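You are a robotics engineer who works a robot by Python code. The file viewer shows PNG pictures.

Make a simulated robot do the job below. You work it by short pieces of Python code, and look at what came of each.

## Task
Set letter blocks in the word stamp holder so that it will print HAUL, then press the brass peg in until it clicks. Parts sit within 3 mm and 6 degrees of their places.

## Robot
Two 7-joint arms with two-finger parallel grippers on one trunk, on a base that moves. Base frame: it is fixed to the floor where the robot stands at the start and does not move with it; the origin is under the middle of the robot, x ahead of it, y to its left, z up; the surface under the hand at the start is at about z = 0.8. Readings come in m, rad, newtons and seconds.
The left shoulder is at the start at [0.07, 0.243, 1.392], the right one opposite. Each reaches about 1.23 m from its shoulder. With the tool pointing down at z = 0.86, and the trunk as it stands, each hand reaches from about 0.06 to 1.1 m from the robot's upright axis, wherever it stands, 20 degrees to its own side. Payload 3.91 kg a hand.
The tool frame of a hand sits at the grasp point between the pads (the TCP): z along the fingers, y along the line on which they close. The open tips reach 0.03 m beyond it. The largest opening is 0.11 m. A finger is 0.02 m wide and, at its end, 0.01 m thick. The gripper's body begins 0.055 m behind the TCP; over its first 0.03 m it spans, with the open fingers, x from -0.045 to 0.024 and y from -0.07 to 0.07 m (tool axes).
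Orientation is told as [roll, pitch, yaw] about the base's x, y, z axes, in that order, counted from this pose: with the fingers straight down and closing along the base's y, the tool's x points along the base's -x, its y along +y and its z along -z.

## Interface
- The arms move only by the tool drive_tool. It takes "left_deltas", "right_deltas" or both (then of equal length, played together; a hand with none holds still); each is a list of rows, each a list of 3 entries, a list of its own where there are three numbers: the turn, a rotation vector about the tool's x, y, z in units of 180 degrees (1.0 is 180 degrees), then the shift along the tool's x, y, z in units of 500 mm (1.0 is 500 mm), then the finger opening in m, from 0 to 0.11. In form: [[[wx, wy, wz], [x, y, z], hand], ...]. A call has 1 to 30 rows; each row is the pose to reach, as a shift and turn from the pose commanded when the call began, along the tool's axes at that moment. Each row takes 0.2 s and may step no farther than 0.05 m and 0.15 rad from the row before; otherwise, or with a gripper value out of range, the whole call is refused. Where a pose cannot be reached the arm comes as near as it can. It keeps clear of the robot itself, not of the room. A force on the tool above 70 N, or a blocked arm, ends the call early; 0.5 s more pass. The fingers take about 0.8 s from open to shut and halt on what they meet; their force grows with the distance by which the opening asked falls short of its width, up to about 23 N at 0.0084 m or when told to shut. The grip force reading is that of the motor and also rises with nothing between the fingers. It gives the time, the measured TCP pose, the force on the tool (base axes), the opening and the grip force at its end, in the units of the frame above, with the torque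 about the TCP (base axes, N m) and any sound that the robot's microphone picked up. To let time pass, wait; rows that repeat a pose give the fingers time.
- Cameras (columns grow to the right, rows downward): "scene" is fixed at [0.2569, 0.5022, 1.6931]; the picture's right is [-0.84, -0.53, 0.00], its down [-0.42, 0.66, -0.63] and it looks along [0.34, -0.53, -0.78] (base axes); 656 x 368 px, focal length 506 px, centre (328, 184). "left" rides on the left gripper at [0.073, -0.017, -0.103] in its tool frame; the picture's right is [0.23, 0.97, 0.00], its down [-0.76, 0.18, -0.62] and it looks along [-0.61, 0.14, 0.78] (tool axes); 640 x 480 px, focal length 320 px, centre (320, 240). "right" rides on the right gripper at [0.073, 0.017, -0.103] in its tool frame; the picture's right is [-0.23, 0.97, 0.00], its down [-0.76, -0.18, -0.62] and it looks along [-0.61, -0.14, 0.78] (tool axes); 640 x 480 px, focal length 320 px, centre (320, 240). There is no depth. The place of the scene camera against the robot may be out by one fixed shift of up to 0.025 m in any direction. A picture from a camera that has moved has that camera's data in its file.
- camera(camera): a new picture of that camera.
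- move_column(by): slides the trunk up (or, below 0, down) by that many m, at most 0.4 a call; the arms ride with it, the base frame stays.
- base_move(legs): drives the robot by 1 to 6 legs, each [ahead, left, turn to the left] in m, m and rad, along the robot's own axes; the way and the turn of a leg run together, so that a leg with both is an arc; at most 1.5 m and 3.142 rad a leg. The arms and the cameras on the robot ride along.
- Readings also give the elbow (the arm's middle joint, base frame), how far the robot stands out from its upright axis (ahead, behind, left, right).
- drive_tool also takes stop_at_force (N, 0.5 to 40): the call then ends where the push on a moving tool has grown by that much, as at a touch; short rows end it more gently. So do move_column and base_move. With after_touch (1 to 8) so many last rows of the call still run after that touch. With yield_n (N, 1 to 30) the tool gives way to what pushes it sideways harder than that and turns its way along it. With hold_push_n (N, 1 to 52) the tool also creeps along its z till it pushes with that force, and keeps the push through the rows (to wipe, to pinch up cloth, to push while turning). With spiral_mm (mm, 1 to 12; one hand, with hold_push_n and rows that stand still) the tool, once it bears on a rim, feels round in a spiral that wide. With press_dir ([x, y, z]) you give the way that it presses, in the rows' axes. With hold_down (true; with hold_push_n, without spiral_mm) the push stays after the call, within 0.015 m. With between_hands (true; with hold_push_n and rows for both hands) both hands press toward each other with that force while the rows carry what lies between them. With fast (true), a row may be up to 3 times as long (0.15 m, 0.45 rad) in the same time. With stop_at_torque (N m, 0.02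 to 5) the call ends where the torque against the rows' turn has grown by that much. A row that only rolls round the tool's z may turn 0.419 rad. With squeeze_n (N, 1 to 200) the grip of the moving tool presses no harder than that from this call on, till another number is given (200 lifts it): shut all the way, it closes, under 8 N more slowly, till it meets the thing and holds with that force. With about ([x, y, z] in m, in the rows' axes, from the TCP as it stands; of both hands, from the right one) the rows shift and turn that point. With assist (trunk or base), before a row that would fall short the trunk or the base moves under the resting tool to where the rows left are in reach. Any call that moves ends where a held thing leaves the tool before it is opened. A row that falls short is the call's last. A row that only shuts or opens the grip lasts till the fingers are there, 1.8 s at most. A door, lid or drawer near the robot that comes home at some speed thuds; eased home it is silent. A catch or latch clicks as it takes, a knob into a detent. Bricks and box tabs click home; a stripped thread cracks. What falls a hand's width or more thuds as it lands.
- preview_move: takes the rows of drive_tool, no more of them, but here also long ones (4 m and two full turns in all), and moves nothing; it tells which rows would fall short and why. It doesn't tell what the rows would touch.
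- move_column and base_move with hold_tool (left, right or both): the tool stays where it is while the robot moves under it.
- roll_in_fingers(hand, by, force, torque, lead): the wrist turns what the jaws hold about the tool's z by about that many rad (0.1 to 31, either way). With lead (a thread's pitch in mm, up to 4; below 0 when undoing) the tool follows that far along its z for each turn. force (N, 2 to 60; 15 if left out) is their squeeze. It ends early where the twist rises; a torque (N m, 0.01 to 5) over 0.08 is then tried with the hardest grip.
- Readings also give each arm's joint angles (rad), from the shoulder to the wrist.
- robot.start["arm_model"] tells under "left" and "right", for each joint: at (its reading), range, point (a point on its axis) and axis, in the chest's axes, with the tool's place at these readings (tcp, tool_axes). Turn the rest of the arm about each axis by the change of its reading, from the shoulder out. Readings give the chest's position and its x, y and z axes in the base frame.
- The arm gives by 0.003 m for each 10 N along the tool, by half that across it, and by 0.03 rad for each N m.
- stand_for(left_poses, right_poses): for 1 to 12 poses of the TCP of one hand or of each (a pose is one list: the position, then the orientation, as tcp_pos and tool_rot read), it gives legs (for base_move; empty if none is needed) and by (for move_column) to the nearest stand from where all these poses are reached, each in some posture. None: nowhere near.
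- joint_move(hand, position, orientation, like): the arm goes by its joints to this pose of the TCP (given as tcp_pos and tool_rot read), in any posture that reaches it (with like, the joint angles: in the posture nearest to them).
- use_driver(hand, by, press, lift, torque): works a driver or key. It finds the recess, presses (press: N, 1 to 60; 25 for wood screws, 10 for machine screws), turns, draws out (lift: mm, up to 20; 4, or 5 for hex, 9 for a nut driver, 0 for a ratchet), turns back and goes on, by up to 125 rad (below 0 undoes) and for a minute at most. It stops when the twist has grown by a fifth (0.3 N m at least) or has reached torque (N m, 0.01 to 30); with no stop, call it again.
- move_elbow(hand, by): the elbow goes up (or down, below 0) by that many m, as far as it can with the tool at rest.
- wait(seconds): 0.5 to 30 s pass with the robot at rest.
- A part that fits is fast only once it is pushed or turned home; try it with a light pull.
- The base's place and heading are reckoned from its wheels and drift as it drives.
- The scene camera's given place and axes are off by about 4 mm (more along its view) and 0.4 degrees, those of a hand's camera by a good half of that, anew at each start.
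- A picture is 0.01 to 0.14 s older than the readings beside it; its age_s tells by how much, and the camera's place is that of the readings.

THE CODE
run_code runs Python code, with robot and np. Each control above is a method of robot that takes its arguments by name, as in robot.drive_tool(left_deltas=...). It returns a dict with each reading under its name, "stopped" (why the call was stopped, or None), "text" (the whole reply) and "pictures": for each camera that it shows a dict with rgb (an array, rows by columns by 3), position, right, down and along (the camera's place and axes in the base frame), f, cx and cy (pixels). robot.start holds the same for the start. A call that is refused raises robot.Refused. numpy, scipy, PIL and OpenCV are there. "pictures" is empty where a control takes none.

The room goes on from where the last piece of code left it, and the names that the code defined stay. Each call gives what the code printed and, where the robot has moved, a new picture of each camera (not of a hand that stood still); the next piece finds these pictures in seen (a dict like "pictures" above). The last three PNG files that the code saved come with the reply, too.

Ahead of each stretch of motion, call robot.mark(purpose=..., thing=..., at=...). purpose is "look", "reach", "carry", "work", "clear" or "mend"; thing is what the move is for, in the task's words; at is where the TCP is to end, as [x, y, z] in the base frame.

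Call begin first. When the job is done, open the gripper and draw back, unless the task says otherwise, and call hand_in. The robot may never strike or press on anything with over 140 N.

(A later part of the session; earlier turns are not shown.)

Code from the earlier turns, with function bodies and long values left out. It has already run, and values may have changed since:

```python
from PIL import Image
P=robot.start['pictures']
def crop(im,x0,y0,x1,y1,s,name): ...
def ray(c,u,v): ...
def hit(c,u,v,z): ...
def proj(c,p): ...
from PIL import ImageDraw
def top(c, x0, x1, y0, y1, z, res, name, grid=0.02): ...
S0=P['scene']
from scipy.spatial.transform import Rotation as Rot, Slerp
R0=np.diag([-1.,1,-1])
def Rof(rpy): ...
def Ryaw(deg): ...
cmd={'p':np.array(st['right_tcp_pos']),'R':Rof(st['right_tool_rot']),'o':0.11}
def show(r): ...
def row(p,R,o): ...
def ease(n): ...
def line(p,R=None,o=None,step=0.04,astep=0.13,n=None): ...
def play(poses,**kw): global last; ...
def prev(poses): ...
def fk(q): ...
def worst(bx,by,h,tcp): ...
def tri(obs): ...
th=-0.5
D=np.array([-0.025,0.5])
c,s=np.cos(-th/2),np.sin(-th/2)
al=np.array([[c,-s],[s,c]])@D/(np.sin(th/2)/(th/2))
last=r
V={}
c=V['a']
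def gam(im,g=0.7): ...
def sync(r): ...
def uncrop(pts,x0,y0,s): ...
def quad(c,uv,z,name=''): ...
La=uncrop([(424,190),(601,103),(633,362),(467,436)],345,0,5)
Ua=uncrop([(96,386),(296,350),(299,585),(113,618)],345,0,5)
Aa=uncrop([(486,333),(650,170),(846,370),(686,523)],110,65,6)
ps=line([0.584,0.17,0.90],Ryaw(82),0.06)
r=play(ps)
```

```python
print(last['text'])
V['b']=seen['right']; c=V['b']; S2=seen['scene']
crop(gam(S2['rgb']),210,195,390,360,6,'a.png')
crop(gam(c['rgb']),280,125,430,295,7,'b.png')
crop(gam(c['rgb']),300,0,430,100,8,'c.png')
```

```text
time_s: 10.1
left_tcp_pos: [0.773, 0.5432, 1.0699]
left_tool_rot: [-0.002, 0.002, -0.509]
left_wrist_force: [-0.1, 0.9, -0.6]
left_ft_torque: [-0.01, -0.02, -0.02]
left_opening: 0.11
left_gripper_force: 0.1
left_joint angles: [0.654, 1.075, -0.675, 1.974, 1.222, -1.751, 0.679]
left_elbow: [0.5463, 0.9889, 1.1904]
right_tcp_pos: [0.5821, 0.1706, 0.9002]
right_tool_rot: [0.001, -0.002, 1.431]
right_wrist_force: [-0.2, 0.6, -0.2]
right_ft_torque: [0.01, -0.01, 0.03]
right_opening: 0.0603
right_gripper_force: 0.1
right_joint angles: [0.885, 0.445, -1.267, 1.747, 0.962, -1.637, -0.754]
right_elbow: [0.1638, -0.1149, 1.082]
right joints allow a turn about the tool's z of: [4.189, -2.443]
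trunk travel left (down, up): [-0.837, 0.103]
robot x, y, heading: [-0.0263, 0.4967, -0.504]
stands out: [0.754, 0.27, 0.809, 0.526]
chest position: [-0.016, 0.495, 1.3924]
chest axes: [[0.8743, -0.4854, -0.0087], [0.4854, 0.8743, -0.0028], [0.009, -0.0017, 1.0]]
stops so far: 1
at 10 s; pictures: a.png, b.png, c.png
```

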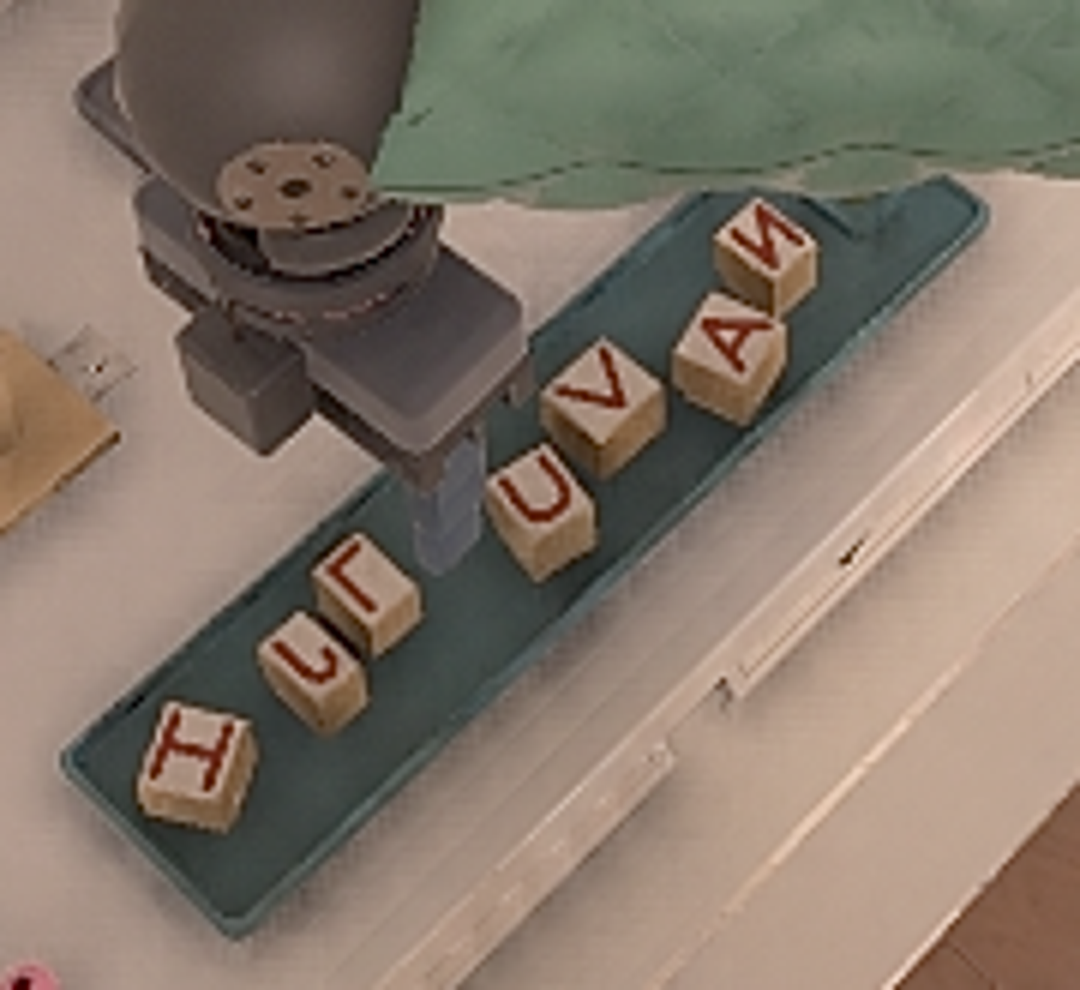

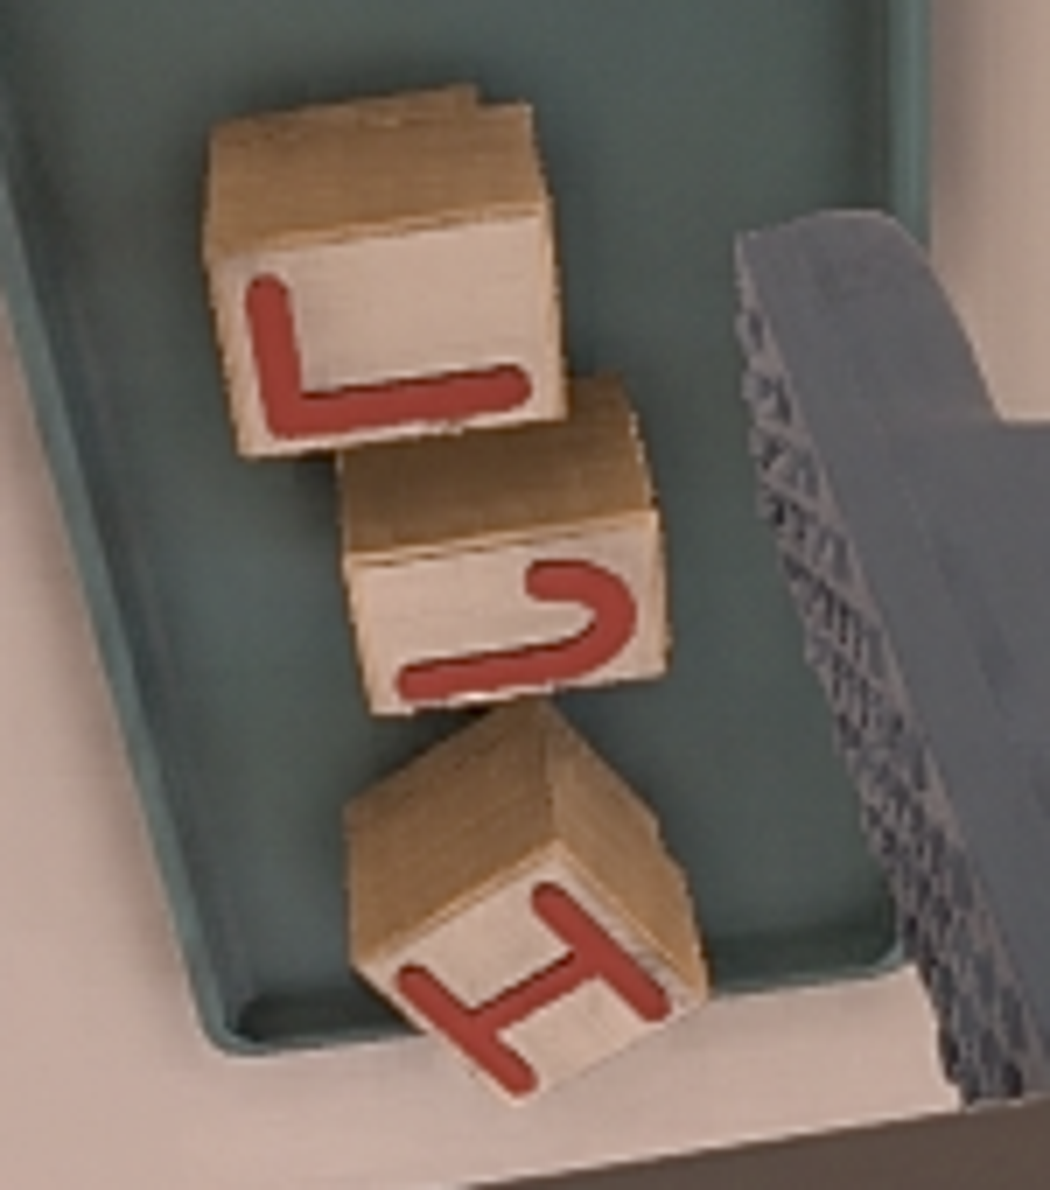

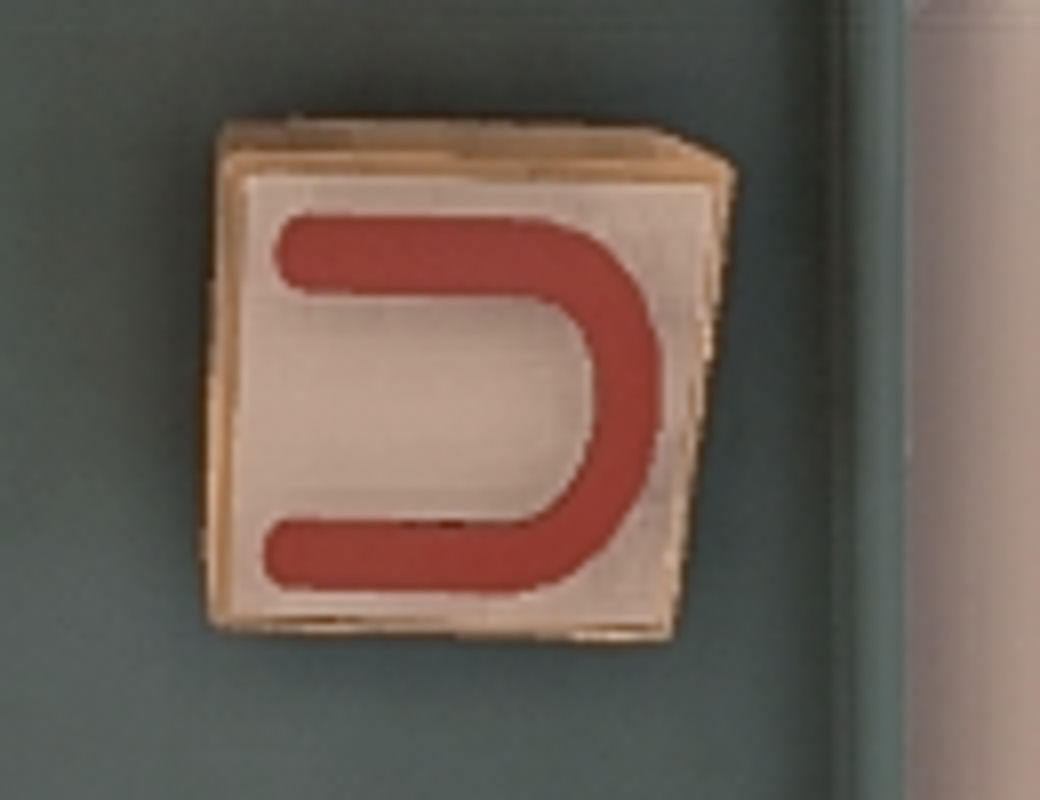

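```python
Lb=uncrop([(552,200),(567,418),(240,459),(204,250)],280,125,7)
def trie(obs):
    p=tri(obs); return p,[ (proj(c,p)-[u,v]).round(1) for c,u,v in obs]
for a,b in zip(La,Lb):
    p,e=trie([(V['a'],*a),(V['b'],*b)]); print(p.round(4),e)
# letter stroke ends
for a,b in zip(uncrop([(569,168),(592,345),(500,387)],345,0,5),uncrop([(510,386),(284,415),(266,294)],280,125,7)):
    p,e=trie([(V['a'],*a),(V['b'],*b)]); print('ink',p.round(4),e)
a=uncrop([(408,388)],345,0,5)[0]; b=uncrop([(213,127)],280,125,7)[0]
print('bottom',trie([(V['a'],*a),(V['b'],*b)]))
print('screw',trie([(V['a'],473,214),(V['b'],132.5,188.5)]))
for z in (0.828,0.83,0.832): quad(V['b'],Lb,z,'L')
Ub=uncrop([(216,153),(737,168),(672,641),(203,627)],300,0,8); quad(V['b'],Ub,0.83,'U')
Hb=uncrop([(556,838),(709,992),(516,1108),(351,962)],280,125,7); quad(V['b'],Hb,0.83,'H')
# camera in tool frame
def toolcam(c,r):
    R=Rof(r['right_tool_rot']);p=np.array(r['right_tcp_pos'])
    d=dict(c); d['position']=R.T@(c['position']-p)
    for k in('right','down','along'): d[k]=R.T@c[k]
    return d
tc=toolcam(V['b'],last); print({a:b for a,b in tc.items() if a!='rgb'})
def overlay(c,polys,box,s,name,g=0.7):
    x0,y0,x1,y1=box
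    I=Image.fromarray(gam(c['rgb'],g)[y0:y1,x0:x1]).resize(((x1-x0)*s,(y1-y0)*s),Image.BICUBIC); d=ImageDraw.Draw(I)
    for P_,col in polys:
        uv=(proj(c,np.array(P_))-[x0,y0])*s
        d.line([tuple(q) for q in uv],fill=col,width=1)
    I.save(name)
def fing(o): return [([[0.01,sy*o/2,0.0],[0.01,sy*o/2,0.03],[-0.01,sy*o/2,0.03],[-0.01,sy*o/2,0.0]],'yellow') for sy in(-1,1)]
overlay(tc,fing(0.0603),(160,130,500,330),4,'a.png')
```

```text
[0.5611 0.1746 0.8371] [array([-1.2, -0.5]), array([-0.6,  1.1])]
[0.5654 0.1936 0.8364] [array([-0.7, -0.4]), array([-0.4,  0.6])]
[0.5925 0.1876 0.8356] [array([-0.5, -0.3]), array([-0.3,  0.5])]
[0.5878 0.1683 0.8373] [array([-0.6, -0.4]), array([-0.4,  0.7])]
ink [0.5688 0.1884 0.8374] [array([-0.6, -0.3]), array([-0.3,  0.5])]
ink [0.587  0.184  0.8378] [array([-0.5, -0.3]), array([-0.3,  0.5])]
ink [0.5846 0.1734 0.8379] [array([-0.9, -0.5]), array([-0.5,  0.9])]
bottom (array([0.58720049, 0.16771378, 0.81342802]), [array([-0.2, -0.1]), array([-0.1,  0.2])])
screw (array([0.71307364, 0.15436673, 0.8108029 ]), [array([-0.4, -0.4]), array([-0.5,  0.5])])
L ctr [0.5774 0.1849 0.828 ] len [20.4 29.1 20.1 29. ] ang [  76.8  -13.1 -103.2  167.5]
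L ctr [0.5772 0.1839 0.83  ] len [20.1 28.7 19.8 28.7] ang [  76.8  -13.1 -103.2  167.5]
L ctr [0.5769 0.1829 0.832 ] len [19.9 28.4 19.6 28.4] ang [  76.8  -13.1 -103.2  167.5]
U ctr [0.5469 0.1283 0.83  ] len [29.2 24.2 29.  24.1] ang [ 157.4   67.3  -22.8 -112.3]
H ctr [0.5879 0.2594 0.83  ] len [27.6 26.1 28.8 26.2] ang [ 109.    21.2  -70.7 -161.4]
{'position': array([ 0.07455511,  0.01755606, -0.10313181]), 'right': array([-2.28264725e-01,  9.73604604e-01,  5.30132966e-04]), 'down': array([-0.76210081, -0.17830451, -0.62255566]), 'along': array([-0.60599669, -0.14240593,  0.78267154]), 'f': 320.4, 'cx': 320.0, 'cy': 240.0, 'age_s': 0.038}
at 10 s; pictures: a.png
```

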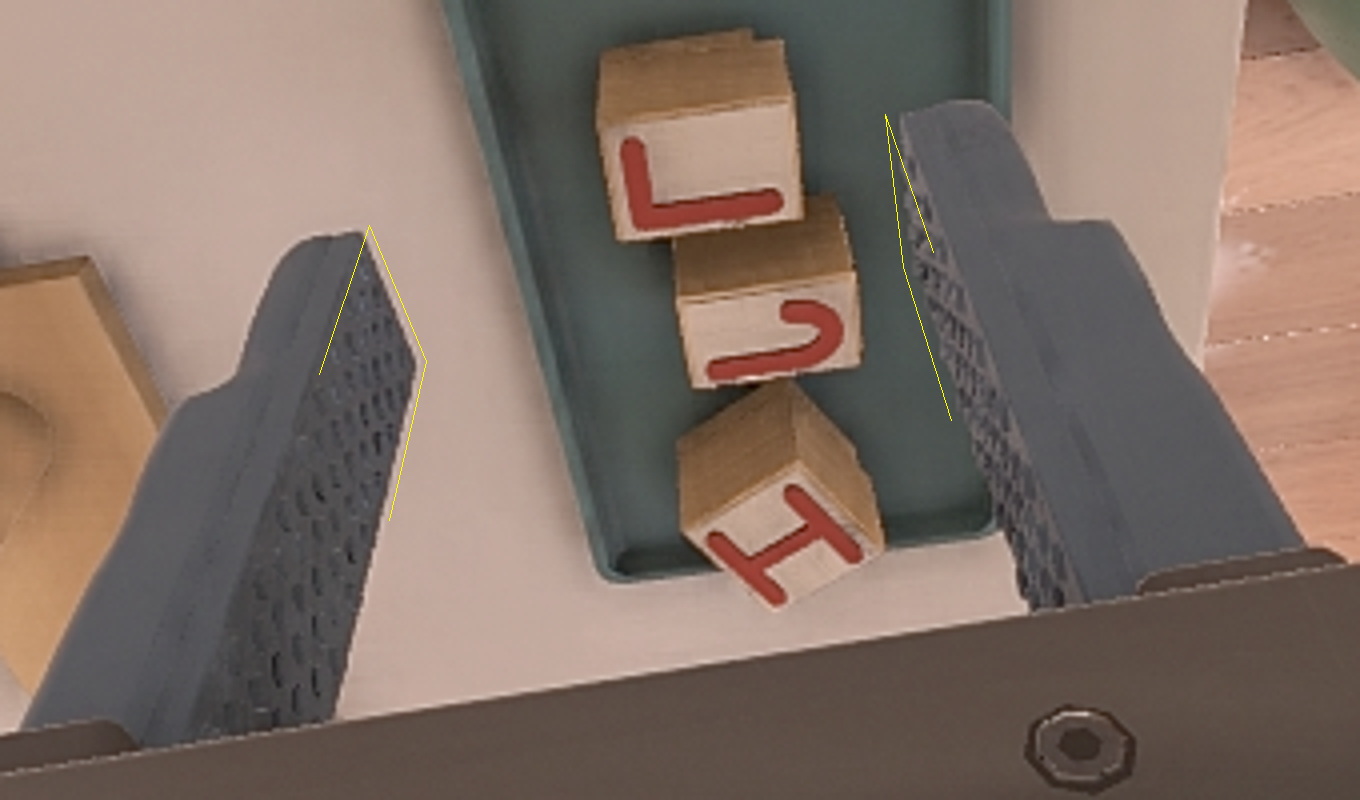

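```python
def vert(c,uvtop,uvbot,ztop):
    p=hit(c,*uvtop,ztop); zs=np.arange(ztop-0.08,ztop+0.08,0.0001)
    uv=proj(c,np.stack([np.full_like(zs,p[0]),np.full_like(zs,p[1]),zs],1)); e=np.linalg.norm(uv-uvbot,axis=1); i=e.argmin()
    return round(ztop-zs[i],4),round(e[i],1)
u=lambda *p: uncrop(p,0,190,8)
# scene offset from L,J,A,N,V corners
Sc=dict(S0)
As=uncrop([(671,351),(718,291),(786,322),(749,378)],210,195,6)
QA=quad(V['a'],Aa,0.837,'A'); QS=quad(S0,As,0.837,'As'); off=QA.mean(0)-QS.mean(0); print(off); Sc['position']=S0['position']+off
hs=uncrop([(425,592),(219,462),(608,119),(802,238)],350,135,10)
for a,b in zip(u((224,298),(668,651)),hs): print(trie([(V['a'],*a),(Sc,*b)]))
for zt in (0.835,0.84):
    print(vert(V['a'],*u((328,388),(405,342)),zt),vert(V['a'],*u((577,577),(627,520)),zt))
    print([hit(V['a'],*q,zt).round(4) for q in u((224,298),(668,651),(328,388),(577,577),(262,427),(497,617))])
    quad(Sc,hs,zt,'holder'); quad(Sc,uncrop([(405,525),(315,465),(625,175),(720,238)],350,135,10),zt,'slot')
print('L h',vert(V['b'],*uncrop([(204,250),(213,127)],280,125,7),0.837),'rebate top',vert(V['b'],*uncrop([(552,200),(529,104)],280,125,7),0.837))
print('H h',vert(V['b'],*uncrop([(556,838),(538,693)],280,125,7),0.837))
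```

```text
A ctr [0.5261 0.0463 0.837 ] len [26.6 26.7 27.1 27.7] ang [  91.8    4.   -86.1 -177. ]
As ctr [0.5288 0.0584 0.837 ] len [27.6 25.3 24.5 27.3] ang [ -91.5 -175.8   92.1   10.6]
[-0.00268166 -0.01212927  0.        ]
(array([ 0.49070349, -0.14093234,  0.83899861]), [array([-0.1, -0.2]), array([-0., -0.])])
(array([ 0.5428054 , -0.14365778,  0.84541051]), [array([0.1, 0.2]), array([0.1, 0.1])])
(np.float64(0.0104), np.float64(2.2)) (np.float64(0.0096), np.float64(0.1))
[array([ 0.4905, -0.1466,  0.835 ]), array([ 0.5444, -0.1583,  0.835 ]), array([ 0.5025, -0.1501,  0.835 ]), array([ 0.5322, -0.1554,  0.835 ]), array([ 0.5009, -0.1614,  0.835 ]), array([ 0.53  , -0.1689,  0.835 ])]
holder ctr [ 0.5064 -0.2161  0.835 ] len [ 55.4 140.2  54.6 138.1] ang [  -8.1 -100.7  169.9   79.6]
slot ctr [ 0.5061 -0.2163  0.835 ] len [ 24.9 115.1  27.5 114. ] ang [-10.  -99.5 167.6  79.2]
(np.float64(0.0101), np.float64(2.2)) (np.float64(0.0093), np.float64(0.1))
[array([ 0.4909, -0.1397,  0.84  ]), array([ 0.5435, -0.1512,  0.84  ]), array([ 0.5027, -0.1432,  0.84  ]), array([ 0.5316, -0.1484,  0.84  ]), array([ 0.5011, -0.1542,  0.84  ]), array([ 0.5295, -0.1616,  0.84  ])]
holder ctr [ 0.5049 -0.2119  0.84  ] len [ 55.1 139.3  54.3 137.3] ang [  -8.1 -100.7  169.9   79.6]
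slot ctr [ 0.5046 -0.2122  0.84  ] len [ 24.7 114.4  27.3 113.3] ang [-10.  -99.5 167.6  79.2]
L h (np.float64(0.0251), np.float64(0.2)) rebate top (np.float64(0.0198), np.float64(0.1))
H h (np.float64(0.0237), np.float64(0.6))
at 10 s; pictures: none, as the robot has not moved
```

```python
def path(wps,step=0.03,astep=0.13,smooth=0.015,n=None):
    # wps: list of (p,R,o); polyline from cmd with rounded corners and eased ends
    Ps=[cmd['p']]+[np.array(w[0],float) for w in wps]; Rs=[cmd['R']]+[w[1] for w in wps]
    X=[];Q=[];O=[]
    for i in range(len(wps)):
        rv=Rot.from_matrix(Rs[i].T@Rs[i+1]).as_rotvec()
        m=max(1,int(round(40*max(np.linalg.norm(Ps[i+1]-Ps[i])/step,np.linalg.norm(rv)/astep))))
        for s in (np.arange(m)+1)/m:
            X.append(Ps[i]+(Ps[i+1]-Ps[i])*s);Q.append(Rs[i]@Rot.from_rotvec(rv*s).as_matrix());O.append(wps[i][2])
    X=np.array(X);N=len(X);h=int(40*smooth/step)
    X=np.array([X[i-min(h,i,N-1-i):i+min(h,i,N-1-i)+1].mean(0) for i in range(N)])
    if n is None: n=max(3,int(np.ceil(N/40/0.75)))
    idx=np.clip(np.round(ease(n)*N).astype(int)-1,0,N-1)
    return [(X[i],Q[i],O[i]) for i in idx]
def bias():
    # re-express the commanded pose as the measured one (free air), so that errors do not add up
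    sync(last)
bias()
gL=np.array([0.5765,0.1807,0.858])
robot.mark(purpose='reach',thing='letter block L',at=gL.tolist())
r=play(path([(gL+[0,0,0.018],Ryaw(77),0.044),(gL,Ryaw(77),0.044)],step=0.012,smooth=0.008))
```

```text
t 12.1 pos [0.5777, 0.1786, 0.8591] rot [ 0.17  0.23 77.29] F [0.2, -0.9, 0.8] T [0.01, 0.0, -0.02] open 0.0441 gf 0.2 stopped None
   joints [0.84, 0.429, -1.281, 1.712, 0.908, -1.602, -0.684] elbow [0.1554, -0.1014, 1.0635] []
at 12 s; pictures: scene, right
```

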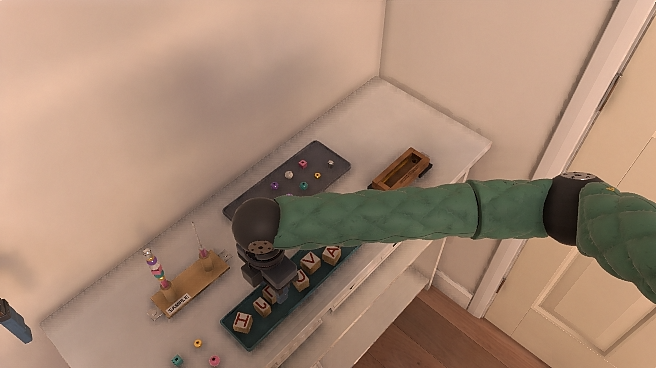

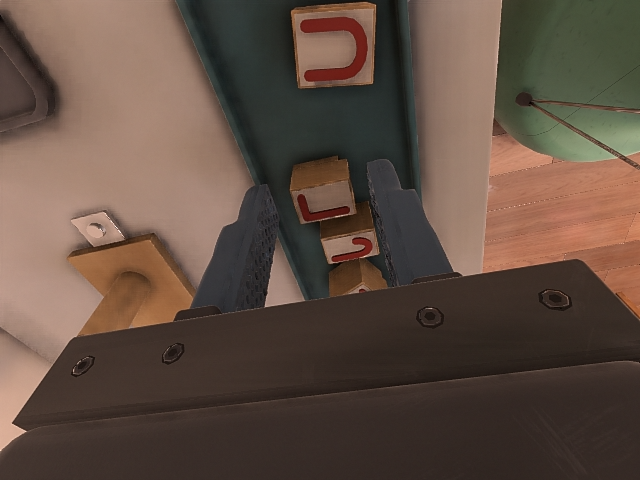

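```python
V['c']=seen['right']; RD={'c':last}
for c,r in ((P['right'],robot.start),(V['c'],last)):
    t=toolcam(c,r); print(t['position'].round(4),t['right'].round(4),t['down'].round(4),t['along'].round(4))
lp=robot.camera(camera='left'); print(lp['pictures']['left']['position'],lp['text'])
crop(gam(V['c']['rgb']),235,140,415,280,7,'a.png')
crop(gam(V['c']['rgb']),275,0,395,100,8,'b.png')
```

```text
[ 0.0745  0.0168 -0.1022] [-0.2284  0.9735  0.    ] [-0.7602 -0.1783 -0.6248] [-0.6083 -0.1427  0.7807]
[ 0.0741  0.0174 -0.1031] [-0.2267  0.9739  0.001 ] [-0.7619 -0.1767 -0.6232] [-0.6067 -0.142   0.7821]
[0.6985 0.563  1.1737] taken
at 12 s; pictures: a.png, b.png
```

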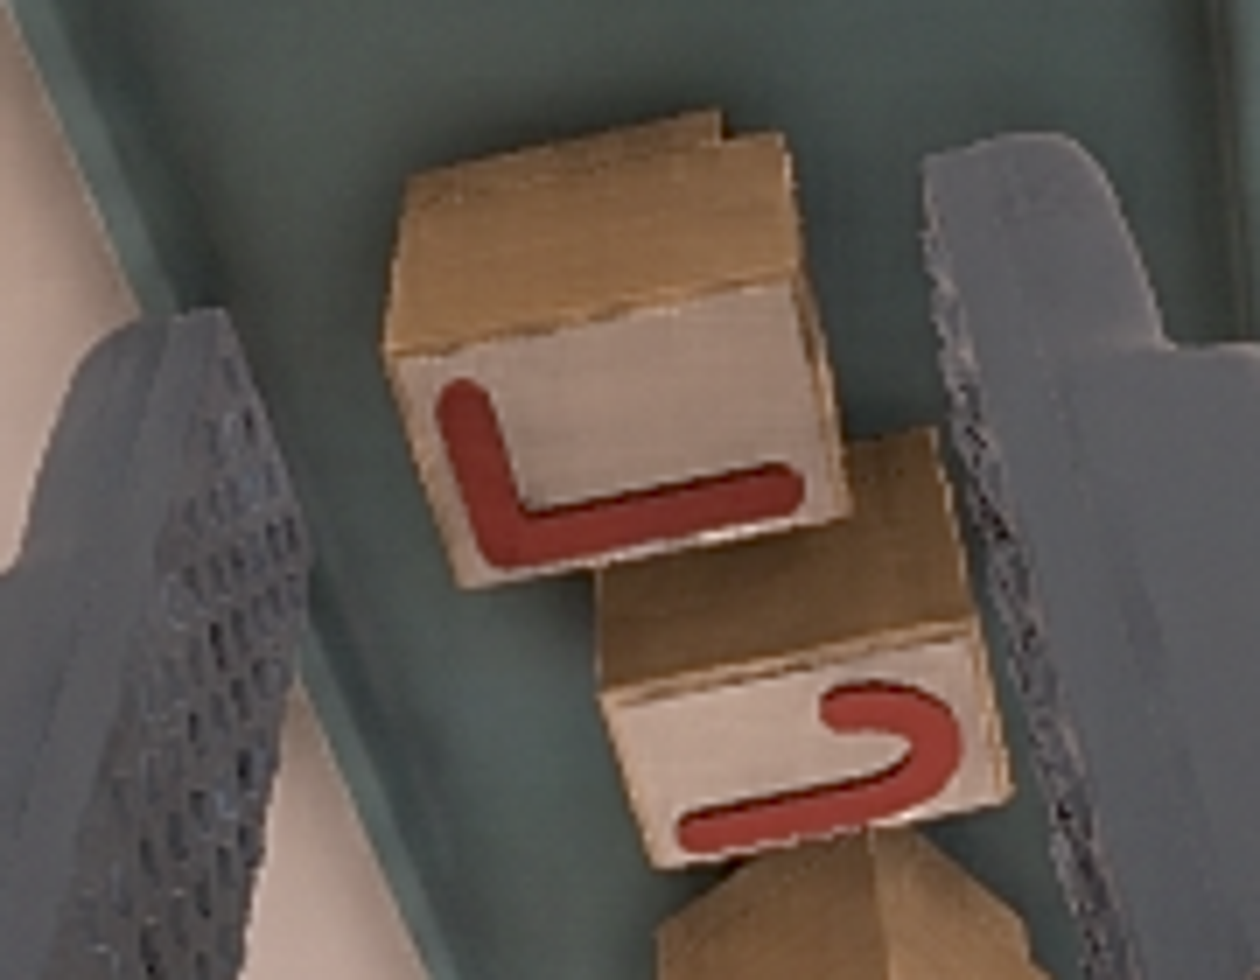

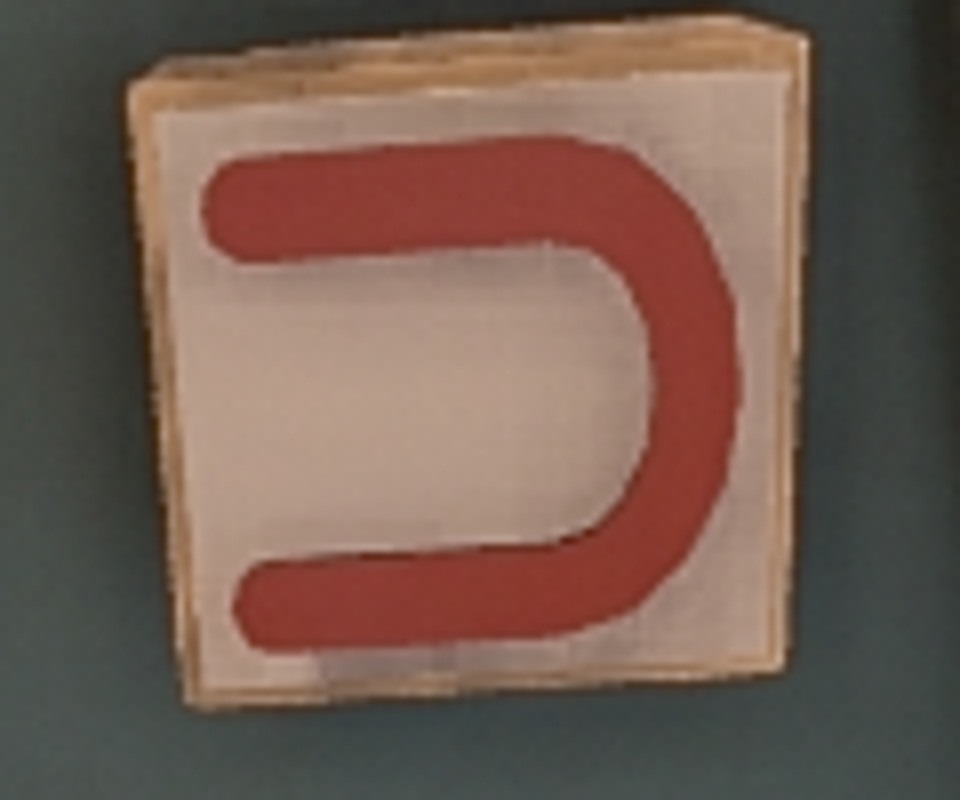

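```python
Lc_=uncrop([(803,270),(852,520),(460,590),(383,350)],235,140,7)
for a,b,c in zip(La,Lb,Lc_):
    p,e=trie([(V['b'],*b),(V['c'],*c)]); p2,e2=trie([(V['a'],*a),(V['b'],*b),(V['c'],*c)]); print(p.round(4),e,p2.round(4),e2)
def nrm(v): v=np.array(v,float); return v/np.linalg.norm(v)
TC=dict(position=np.array([0.0733,0.0171,-0.103]),right=nrm([-0.228,0.9737,0]),down=nrm([-0.7614,-0.1782,-0.6234]),along=nrm([-0.607,-0.1422,0.7819]),f=320.4,cx=320.,cy=240.)
def tcam(c): d=dict(TC); d['rgb']=c['rgb']; return d
def campose(c):
    A=np.stack([c['right'],c['down'],c['along']],1); B=np.stack([TC['right'],TC['down'],TC['along']],1)
    R=Rot.from_matrix(A@B.T).as_matrix(); return c['position']-R@TC['position'],R
def rpy(R): return np.degrees(Rot.from_matrix(R@R0).as_euler('xyz')).round(2)
for k in 'abc':
    p,R=campose(V[k]); print(k,p.round(4),rpy(R))
for z in (0.021,0.022,0.023): quad(TC,Lc_,z,'L tool')
print(vert(V['c'],*uncrop([(383,350),(409,176)],235,140,7),0.836))
Uc=uncrop([(127,84),(810,35),(786,672),(188,710)],275,0,8)
for b,c in zip(Ub,Uc): print(trie([(V['b'],*b),(V['c'],*c)]))
quad(V['c'],Uc,0.836,'U')
```

```text
[0.5602 0.1699 0.8465] [array([0.1, 0.1]), array([-0.1, -0.1])] [0.5612 0.1746 0.8373] [array([-1. , -0.3]), array([-0.7,  1.3]), array([ 0.4, -0.4])]
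[0.5647 0.1897 0.8426] [array([-0., -0.]), array([0.1, 0. ])] [0.5654 0.1935 0.8366] [array([-0.6, -0.1]), array([-0.5,  0.8]), array([ 0.4, -0.4])]
[0.5915 0.1861 0.8383] [array([0.2, 0.1]), array([-0.2, -0.2])] [0.5924 0.1876 0.8359] [array([-0.5, -0.3]), array([-0.2,  0.6]), array([-0.1, -0.2])]
[0.5873 0.1678 0.838 ] [array([0.1, 0.1]), array([-0.1, -0.2])] [0.5877 0.1683 0.8371] [array([-0.7, -0.5]), array([-0.3,  0.6]), array([-0.4,  0.2])]
a [0.568  0.096  0.9429] [ -0.43  -0.06 -23.16]
b [0.5815 0.1693 0.9002] [ 5.000e-02 -4.000e-02  8.198e+01]
c [0.5772 0.1779 0.8591] [ 0.12  0.26 77.37]
L tool ctr [-0.0023  0.0013  0.021 ] len [18.9 26.9 19.  26.7] ang [180.  -89.1   0.6  91.1]
L tool ctr [-0.0029  0.0011  0.022 ] len [19.1 27.1 19.2 26.9] ang [180.  -89.1   0.6  91.1]
L tool ctr [-0.0035  0.001   0.023 ] len [19.2 27.3 19.3 27.1] ang [180.  -89.1   0.6  91.1]
(np.float64(0.0255), np.float64(0.0))
(array([0.55588568, 0.11162475, 0.83150071]), [array([-0.2,  0.7]), array([ 0.2, -1. ])])
(array([0.53049855, 0.12167779, 0.8393514 ]), [array([-0.6,  1. ]), array([ 0.7, -1.5])])
(array([0.53978862, 0.14059388, 0.84760132]), [array([0.1, 0.5]), array([-0.2, -0.7])])
(array([0.56473714, 0.13343969, 0.83388365]), [array([0.1, 0.9]), array([-0.3, -1.2])])
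U ctr [0.5475 0.1278 0.836 ] len [27.3 23.4 27.3 23.4] ang [ 157.5   67.7  -22.5 -112.2]
at 12 s; pictures: none, as the robot has not moved
```

```python
def est(r,c=None):
    p=np.array(r['right_tcp_pos']);R=Rof(r['right_tool_rot'])
    if c is not None:
        p2,R2=campose(c); p=(p+p2)/2; R=R2
    return p,R
cmd['p'],cmd['R']=est(last,V['c'])
g=cmd['p']+cmd['R']@np.array([-0.0028,0.001,0.001])
r=play([(g,cmd['R'],0.044),(g,cmd['R'],0.0)])
print(r['pictures'].keys())
```

```text
t 13.0 pos [0.5784, 0.1824, 0.8584] rot [ 0.   -0.11 76.78] F [-0.1, -0.1, 1.6] T [-0.04, 0.02, -0.02] open 0.027 gf 22.6 stopped None
   joints [0.836, 0.426, -1.279, 1.712, 0.906, -1.599, -0.674] elbow [0.1596, -0.1012, 1.0592] []
dict_keys([])
at 13 s; pictures: scene, right
```

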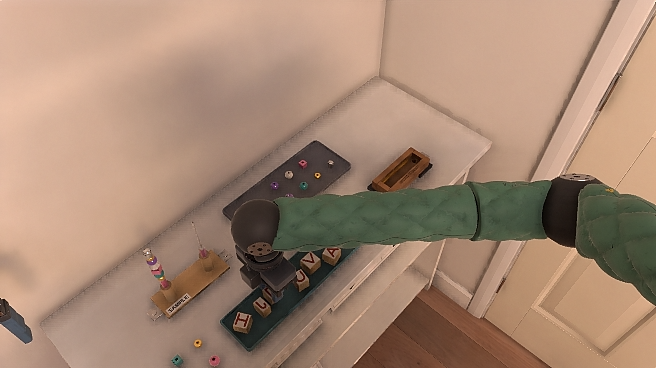

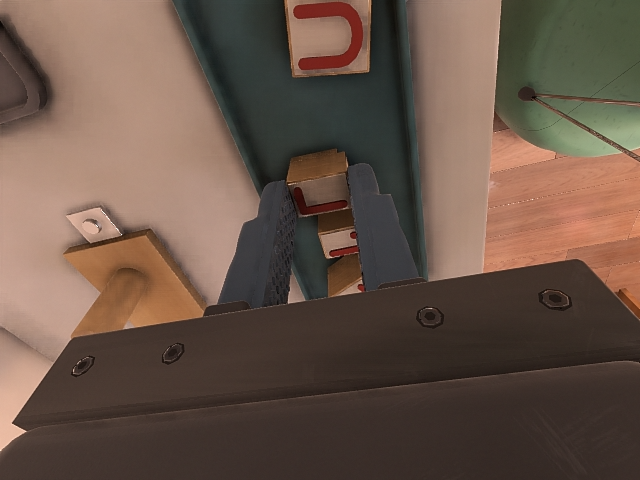

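```python
V['d']=seen['right']; RD['d']=last
cmd['p'],cmd['R']=est(last,V['d'])
def yawof(R): return float(np.degrees(Rot.from_matrix(R@R0).as_euler('xyz'))[2])
def sm(t): t=np.clip(t,0,1); return t*t*(3-2*t)
def trap(t,a=0.2):
    t=np.clip(t,0,1); v=1/(1-a)
    return np.where(t<a,v*t*t/(2*a),np.where(t>1-a,1-v*(1-t)**2/(2*a),v*(t-a/2)))
def arc(p1,yaw1,o,ztop,n,nl=3,a=0.2,nd=4,y0=None):
    # lift (nl rows ahead), travel and turn together, sink at the end
    p0=cmd['p'].copy(); y0=yawof(cmd['R']) if y0 is None else y0; p1=np.array(p1,float); out=[]
    for i in range(1,n+1):
        t=(i-nl)/(n-nl); s=float(trap(t,0.3)); w=float(trap(t,a))
        p=p0+(p1-p0)*s
        p[2]=p0[2]+(ztop-p0[2])*sm(i/(nl+2))+(p1[2]-ztop)*sm((i-(n-nd))/nd)
        out.append((p,Ryaw(y0+(yaw1-y0)*w),o))
    d=[np.linalg.norm(b[0]-a_[0]) for a_,b in zip([(p0,)]+out,out)]
    an=[Rot.from_matrix(a_[1].T@b[1]).magnitude() for a_,b in zip([(0,cmd['R'])]+out,out)]
    print('max step',round(max(d),3),round(max(an),3)); return out
ps=arc([0.511,-0.185,0.90],-100.3,0.0,0.92,28,a=0.15)
prev(ps)
robot.mark(purpose='carry',thing='letter block L',at=[0.513,-0.17,0.873])
r=play(ps)
```

```text
max step 0.021 0.146
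every row is in reach
t 19.1 pos [0.5116, -0.186, 0.9003] rot [   0.     -0.4  -100.15] F [-0.3, 0.9, -0.2] T [0.0, -0.02, 0.0] open 0.027 gf 22.7 stopped None
   joints [0.536, 0.565, -0.497, 1.574, 0.721, -1.794, 1.669] elbow [0.0154, -0.116, 1.0097] []
at 19 s; pictures: scene, right
```

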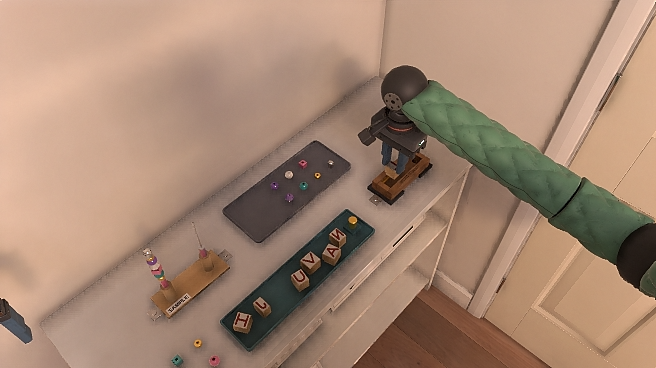

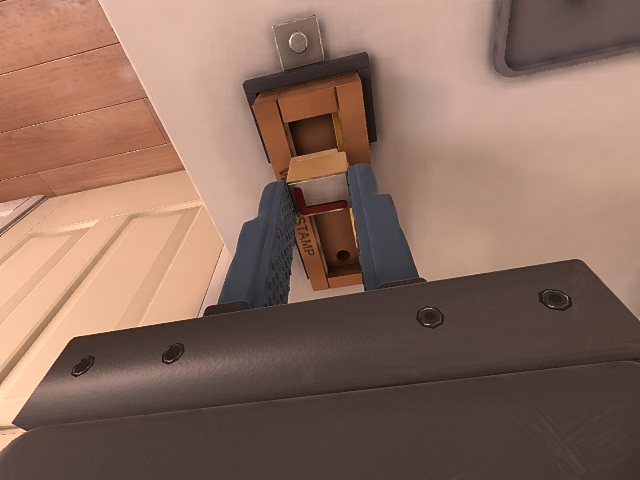

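```python
V['e']=seen['right']; RD['e']=last
crop(gam(V['e']['rgb']),235,10,395,160,8,'a.png')
crop(gam(V['e']['rgb']),260,135,390,305,8,'b.png')
```

```text
at 19 s; pictures: a.png, b.png
```

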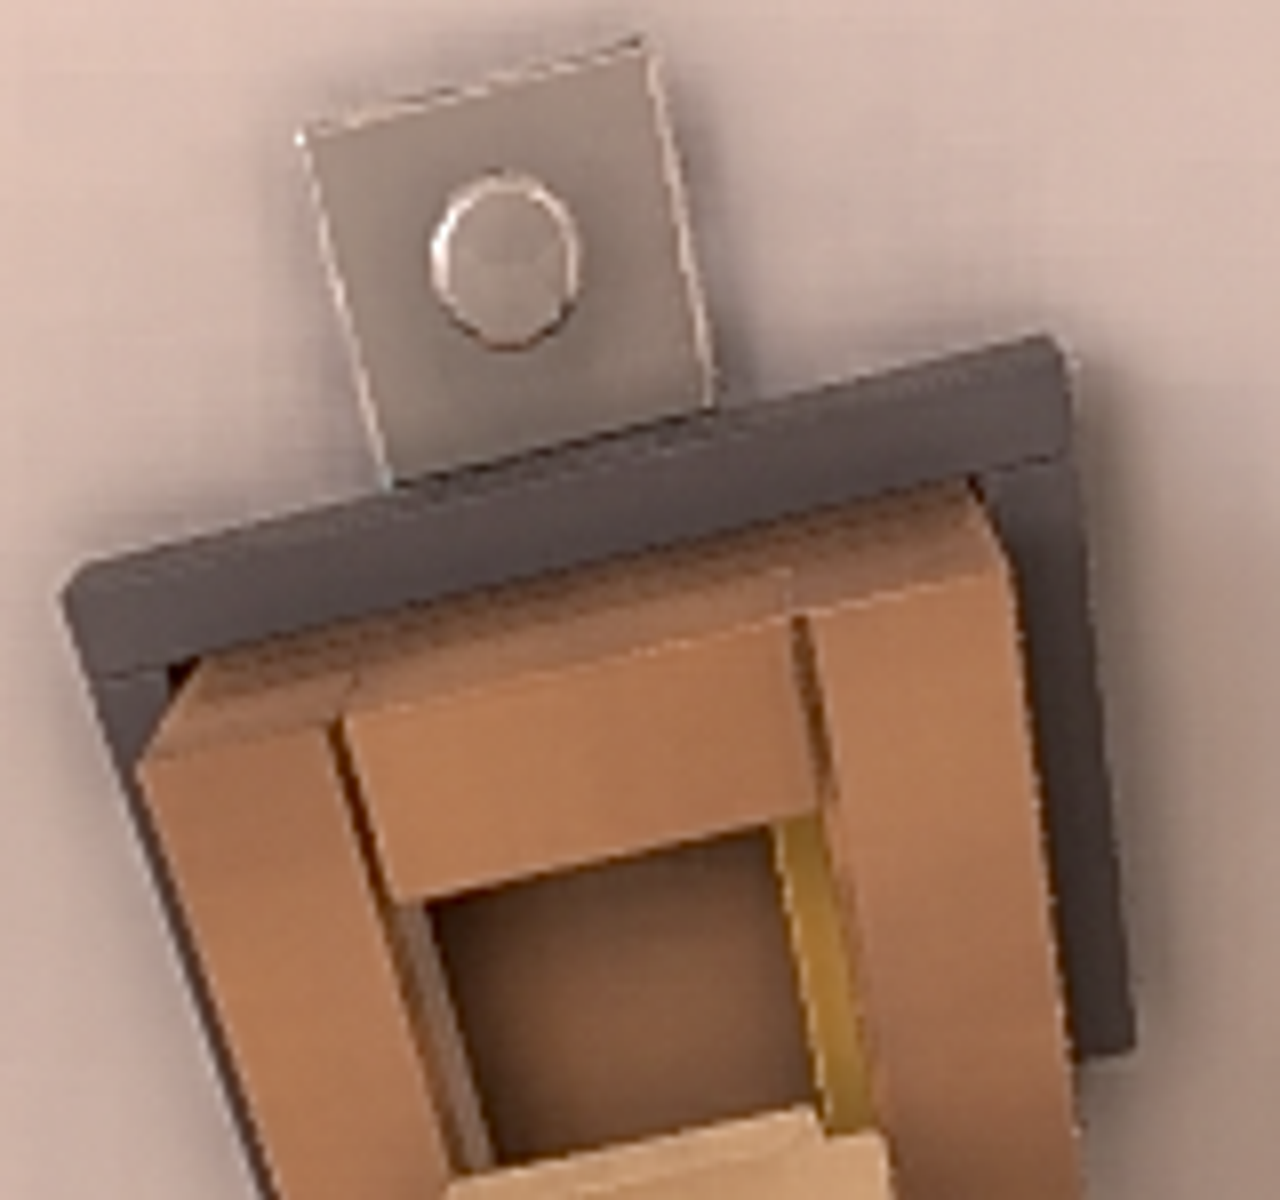

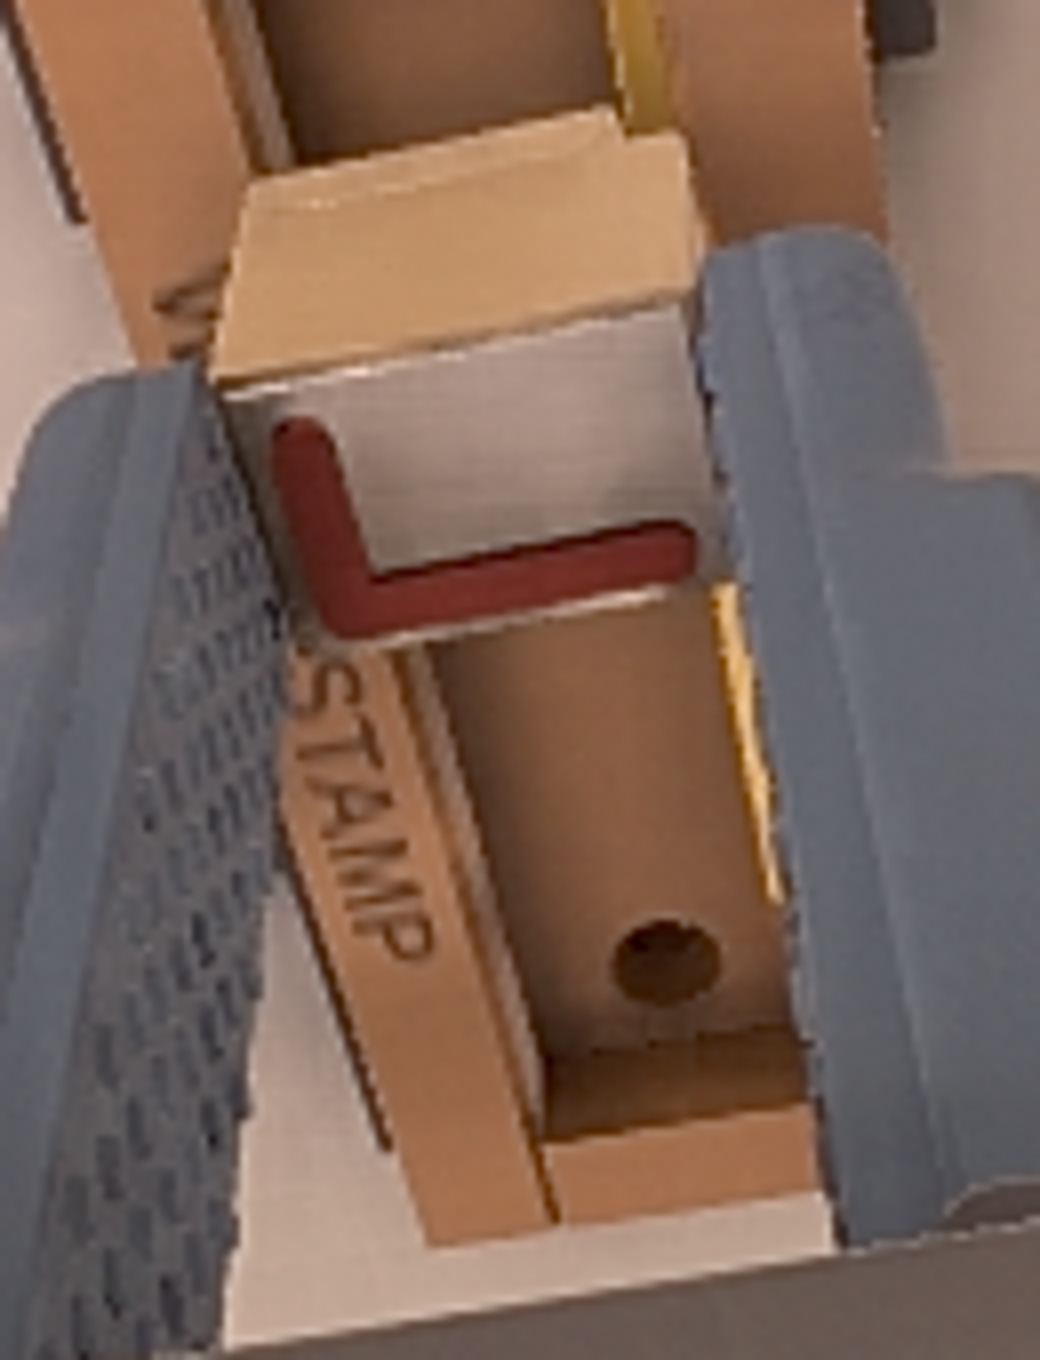

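```python
ue=lambda *p: uncrop(p,235,10,8); ub=lambda *p: uncrop(p,260,135,8)
for a,b in zip(u((224,298),(668,651),(328,388),(577,577),(262,427),(708,300),(700,176),(857,333)),ue((138,765),(1008,566),(333,722),(800,616),(392,905),(505,265),(300,138),(648,48)))  :
    p,e=trie([(V['a'],*a),(V['e'],*b)]); print(p.round(4),e)
E=V['e']
for zt in (0.838,0.84):
    quad(E,ue((138,765),(1008,566))+ub((820,1192),(430,1248)),zt,'outer')
    Q=quad(E,ue((398,904),(816,808))+ub((808,1100),(543,1146)),zt,'slot'); print(Q.round(4))
    print([hit(E,*q,zt).round(4) for q in ue((138,765),(1008,566))])
    print('depth',vert(E,*ub((543,1146),(543,1060)),zt))
    print('hole',hit(E,*ub((666,962))[0],zt-0.012),np.linalg.norm(hit(E,*ub((612,970))[0],zt-0.012)-hit(E,*ub((721,953))[0],zt-0.012)))
print(campose(E)[0],rpy(campose(E)[1]))
# block in tool
for z in (0.021,0.022,0.023):
    a,b=[hit(TC,*q,z) for q in ub((213,381),(696,282))]; a2,b2=hit(TC,*ub((247,183))[0],z+0.025),hit(TC,*ub((612,105))[0],z+0.025)
    print(z,a.round(4),b.round(4),a2.round(4),b2.round(4),hit(TC,*ub((500,622))[0],z-0.001).round(4))
```

```text
[ 0.4901 -0.1496  0.8329] [array([-0.4, -0.1]), array([ 0.4, -0.3])]
[ 0.5446 -0.1605  0.8335] [array([-0.1, -0.1]), array([ 0.2, -0.1])]
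[ 0.5025 -0.1522  0.8335] [array([0., 0.]), array([-0.1,  0. ])]
[ 0.5321 -0.1581  0.8331] [array([-0.4, -0.2]), array([ 0.5, -0.4])]
[ 0.5008 -0.1638  0.8333] [array([-0.2, -0.1]), array([ 0.1, -0.1])]
[ 0.5212 -0.1364  0.8095] [array([-0.5, -0.2]), array([ 0.6, -0.5])]
[ 0.5117 -0.1252  0.8054] [array([-0.4, -0.2]), array([ 0.5, -0.4])]
[ 0.5344 -0.1296  0.807 ] [array([-0.5, -0.3]), array([ 0.7, -0.5])]
outer ctr [ 0.5002 -0.221   0.838 ] len [ 54.1 139.3  37.2 138.1] ang [ -11.3 -108.3  168.4   78.7]
slot ctr [ 0.5035 -0.2215  0.838 ] len [ 27.2 114.9  24.5 115.3] ang [ -10.7 -102.8  170.4   78.6]
[[ 0.5022 -0.1627  0.838 ]
 [ 0.5289 -0.1678  0.838 ]
 [ 0.5035 -0.2798  0.838 ]
 [ 0.4793 -0.2757  0.838 ]]
[array([ 0.4913, -0.1487,  0.838 ]), array([ 0.5444, -0.1593,  0.838 ])]
depth (np.float64(0.0114), np.float64(0.3))
hole [ 0.49452255 -0.26940025  0.826     ] 0.010183825638598246
outer ctr [ 0.5006 -0.2197  0.84  ] len [ 53.5 137.6  36.7 136.5] ang [ -11.3 -108.3  168.4   78.7]
slot ctr [ 0.5039 -0.2203  0.84  ] len [ 26.9 113.5  24.2 113.9] ang [ -10.7 -102.8  170.4   78.6]
[[ 0.5026 -0.1622  0.84  ]
 [ 0.529  -0.1672  0.84  ]
 [ 0.5039 -0.2779  0.84  ]
 [ 0.4801 -0.2738  0.84  ]]
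[array([ 0.4919, -0.1483,  0.84  ]), array([ 0.5443, -0.1588,  0.84  ])]
depth (np.float64(0.0112), np.float64(0.3))
hole [ 0.4950409  -0.26769562  0.828     ] 0.01006901362463441
[ 0.51085714 -0.18781349  0.90068894] [   0.11   -0.25 -100.16]
0.021 [ 0.0113 -0.0123  0.021 ] [0.0111 0.0142 0.021 ] [ 0.0114 -0.0122  0.046 ] [0.0112 0.0107 0.046 ] [-0.0068 -0.0005  0.02  ]
0.022 [ 0.0108 -0.0125  0.022 ] [0.0106 0.0142 0.022 ] [ 0.011  -0.0124  0.047 ] [0.0108 0.0107 0.047 ] [-0.0075 -0.0006  0.021 ]
0.023 [ 0.0103 -0.0128  0.023 ] [0.0101 0.0142 0.023 ] [ 0.0106 -0.0126  0.048 ] [0.0104 0.0107 0.048 ] [-0.0081 -0.0008  0.022 ]
at 19 s; pictures: none, as the robot has not moved
```

```python
ZR=0.8333
a,b=[hit(E,*q,ZR) for q in ue((138,765),(1008,566))]
HA=-101.3; dH=np.array([np.cos(np.radians(HA)),np.sin(np.radians(HA)),0]); nH=np.array([-dH[1],dH[0],0])
mid=(a+b)/2; e0=hit(E,*ue((607,856))[0],ZR); O=mid+dH*((e0-mid)@dH); print(mid,O,nH)
def hc(p): q=np.asarray(p)-O; return (1000*np.array([q@dH,q@nH,q[2]])).round(1)
def hp(s,n,z): return O+dH*s+nH*n+np.array([0,0,z])
print([hc(hit(E,*q,ZR)) for q in ue((138,765),(1008,566),(398,904),(816,808),(328,722),(805,616))+ub((543,1146),(430,1248))], hc(hit(E,*ub((666,962))[0],ZR-0.012)))
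cmd['p'],cmd['R']=campose(E)
t=hp(0.0132,-0.0009,0.0515)
r=play(line(t,Ryaw(HA),0.0,step=0.008))
```

```text
[ 0.51721363 -0.15504172  0.8333    ] [ 0.51490831 -0.16657871  0.8333    ] [ 0.98061466 -0.19594614  0.        ]
[array([-11.8, -27.8,   0. ]), array([-11.7,  27.8,   0. ]), array([  0.1, -14.1,   0. ]), array([-0.1, 13.9,  0. ]), array([-11.7, -15.3,   0. ]), array([-11.6,  15.2,   0. ]), array([118.7, -14.3,   0. ]), array([130.3, -27.8,   0. ])] [109.   -0.3 -12. ]
t 20.3 pos [0.5121, -0.1753, 0.8846] rot [   0.23    0.   -101.13] F [-0.6, -0.4, -0.6] T [0.0, 0.02, -0.01] open 0.027 gf 22.8 stopped None
   joints [0.517, 0.553, -0.499, 1.571, 0.709, -1.775, 1.688] elbow [0.011, -0.1096, 0.9994] []
at 20 s; pictures: scene, right
```

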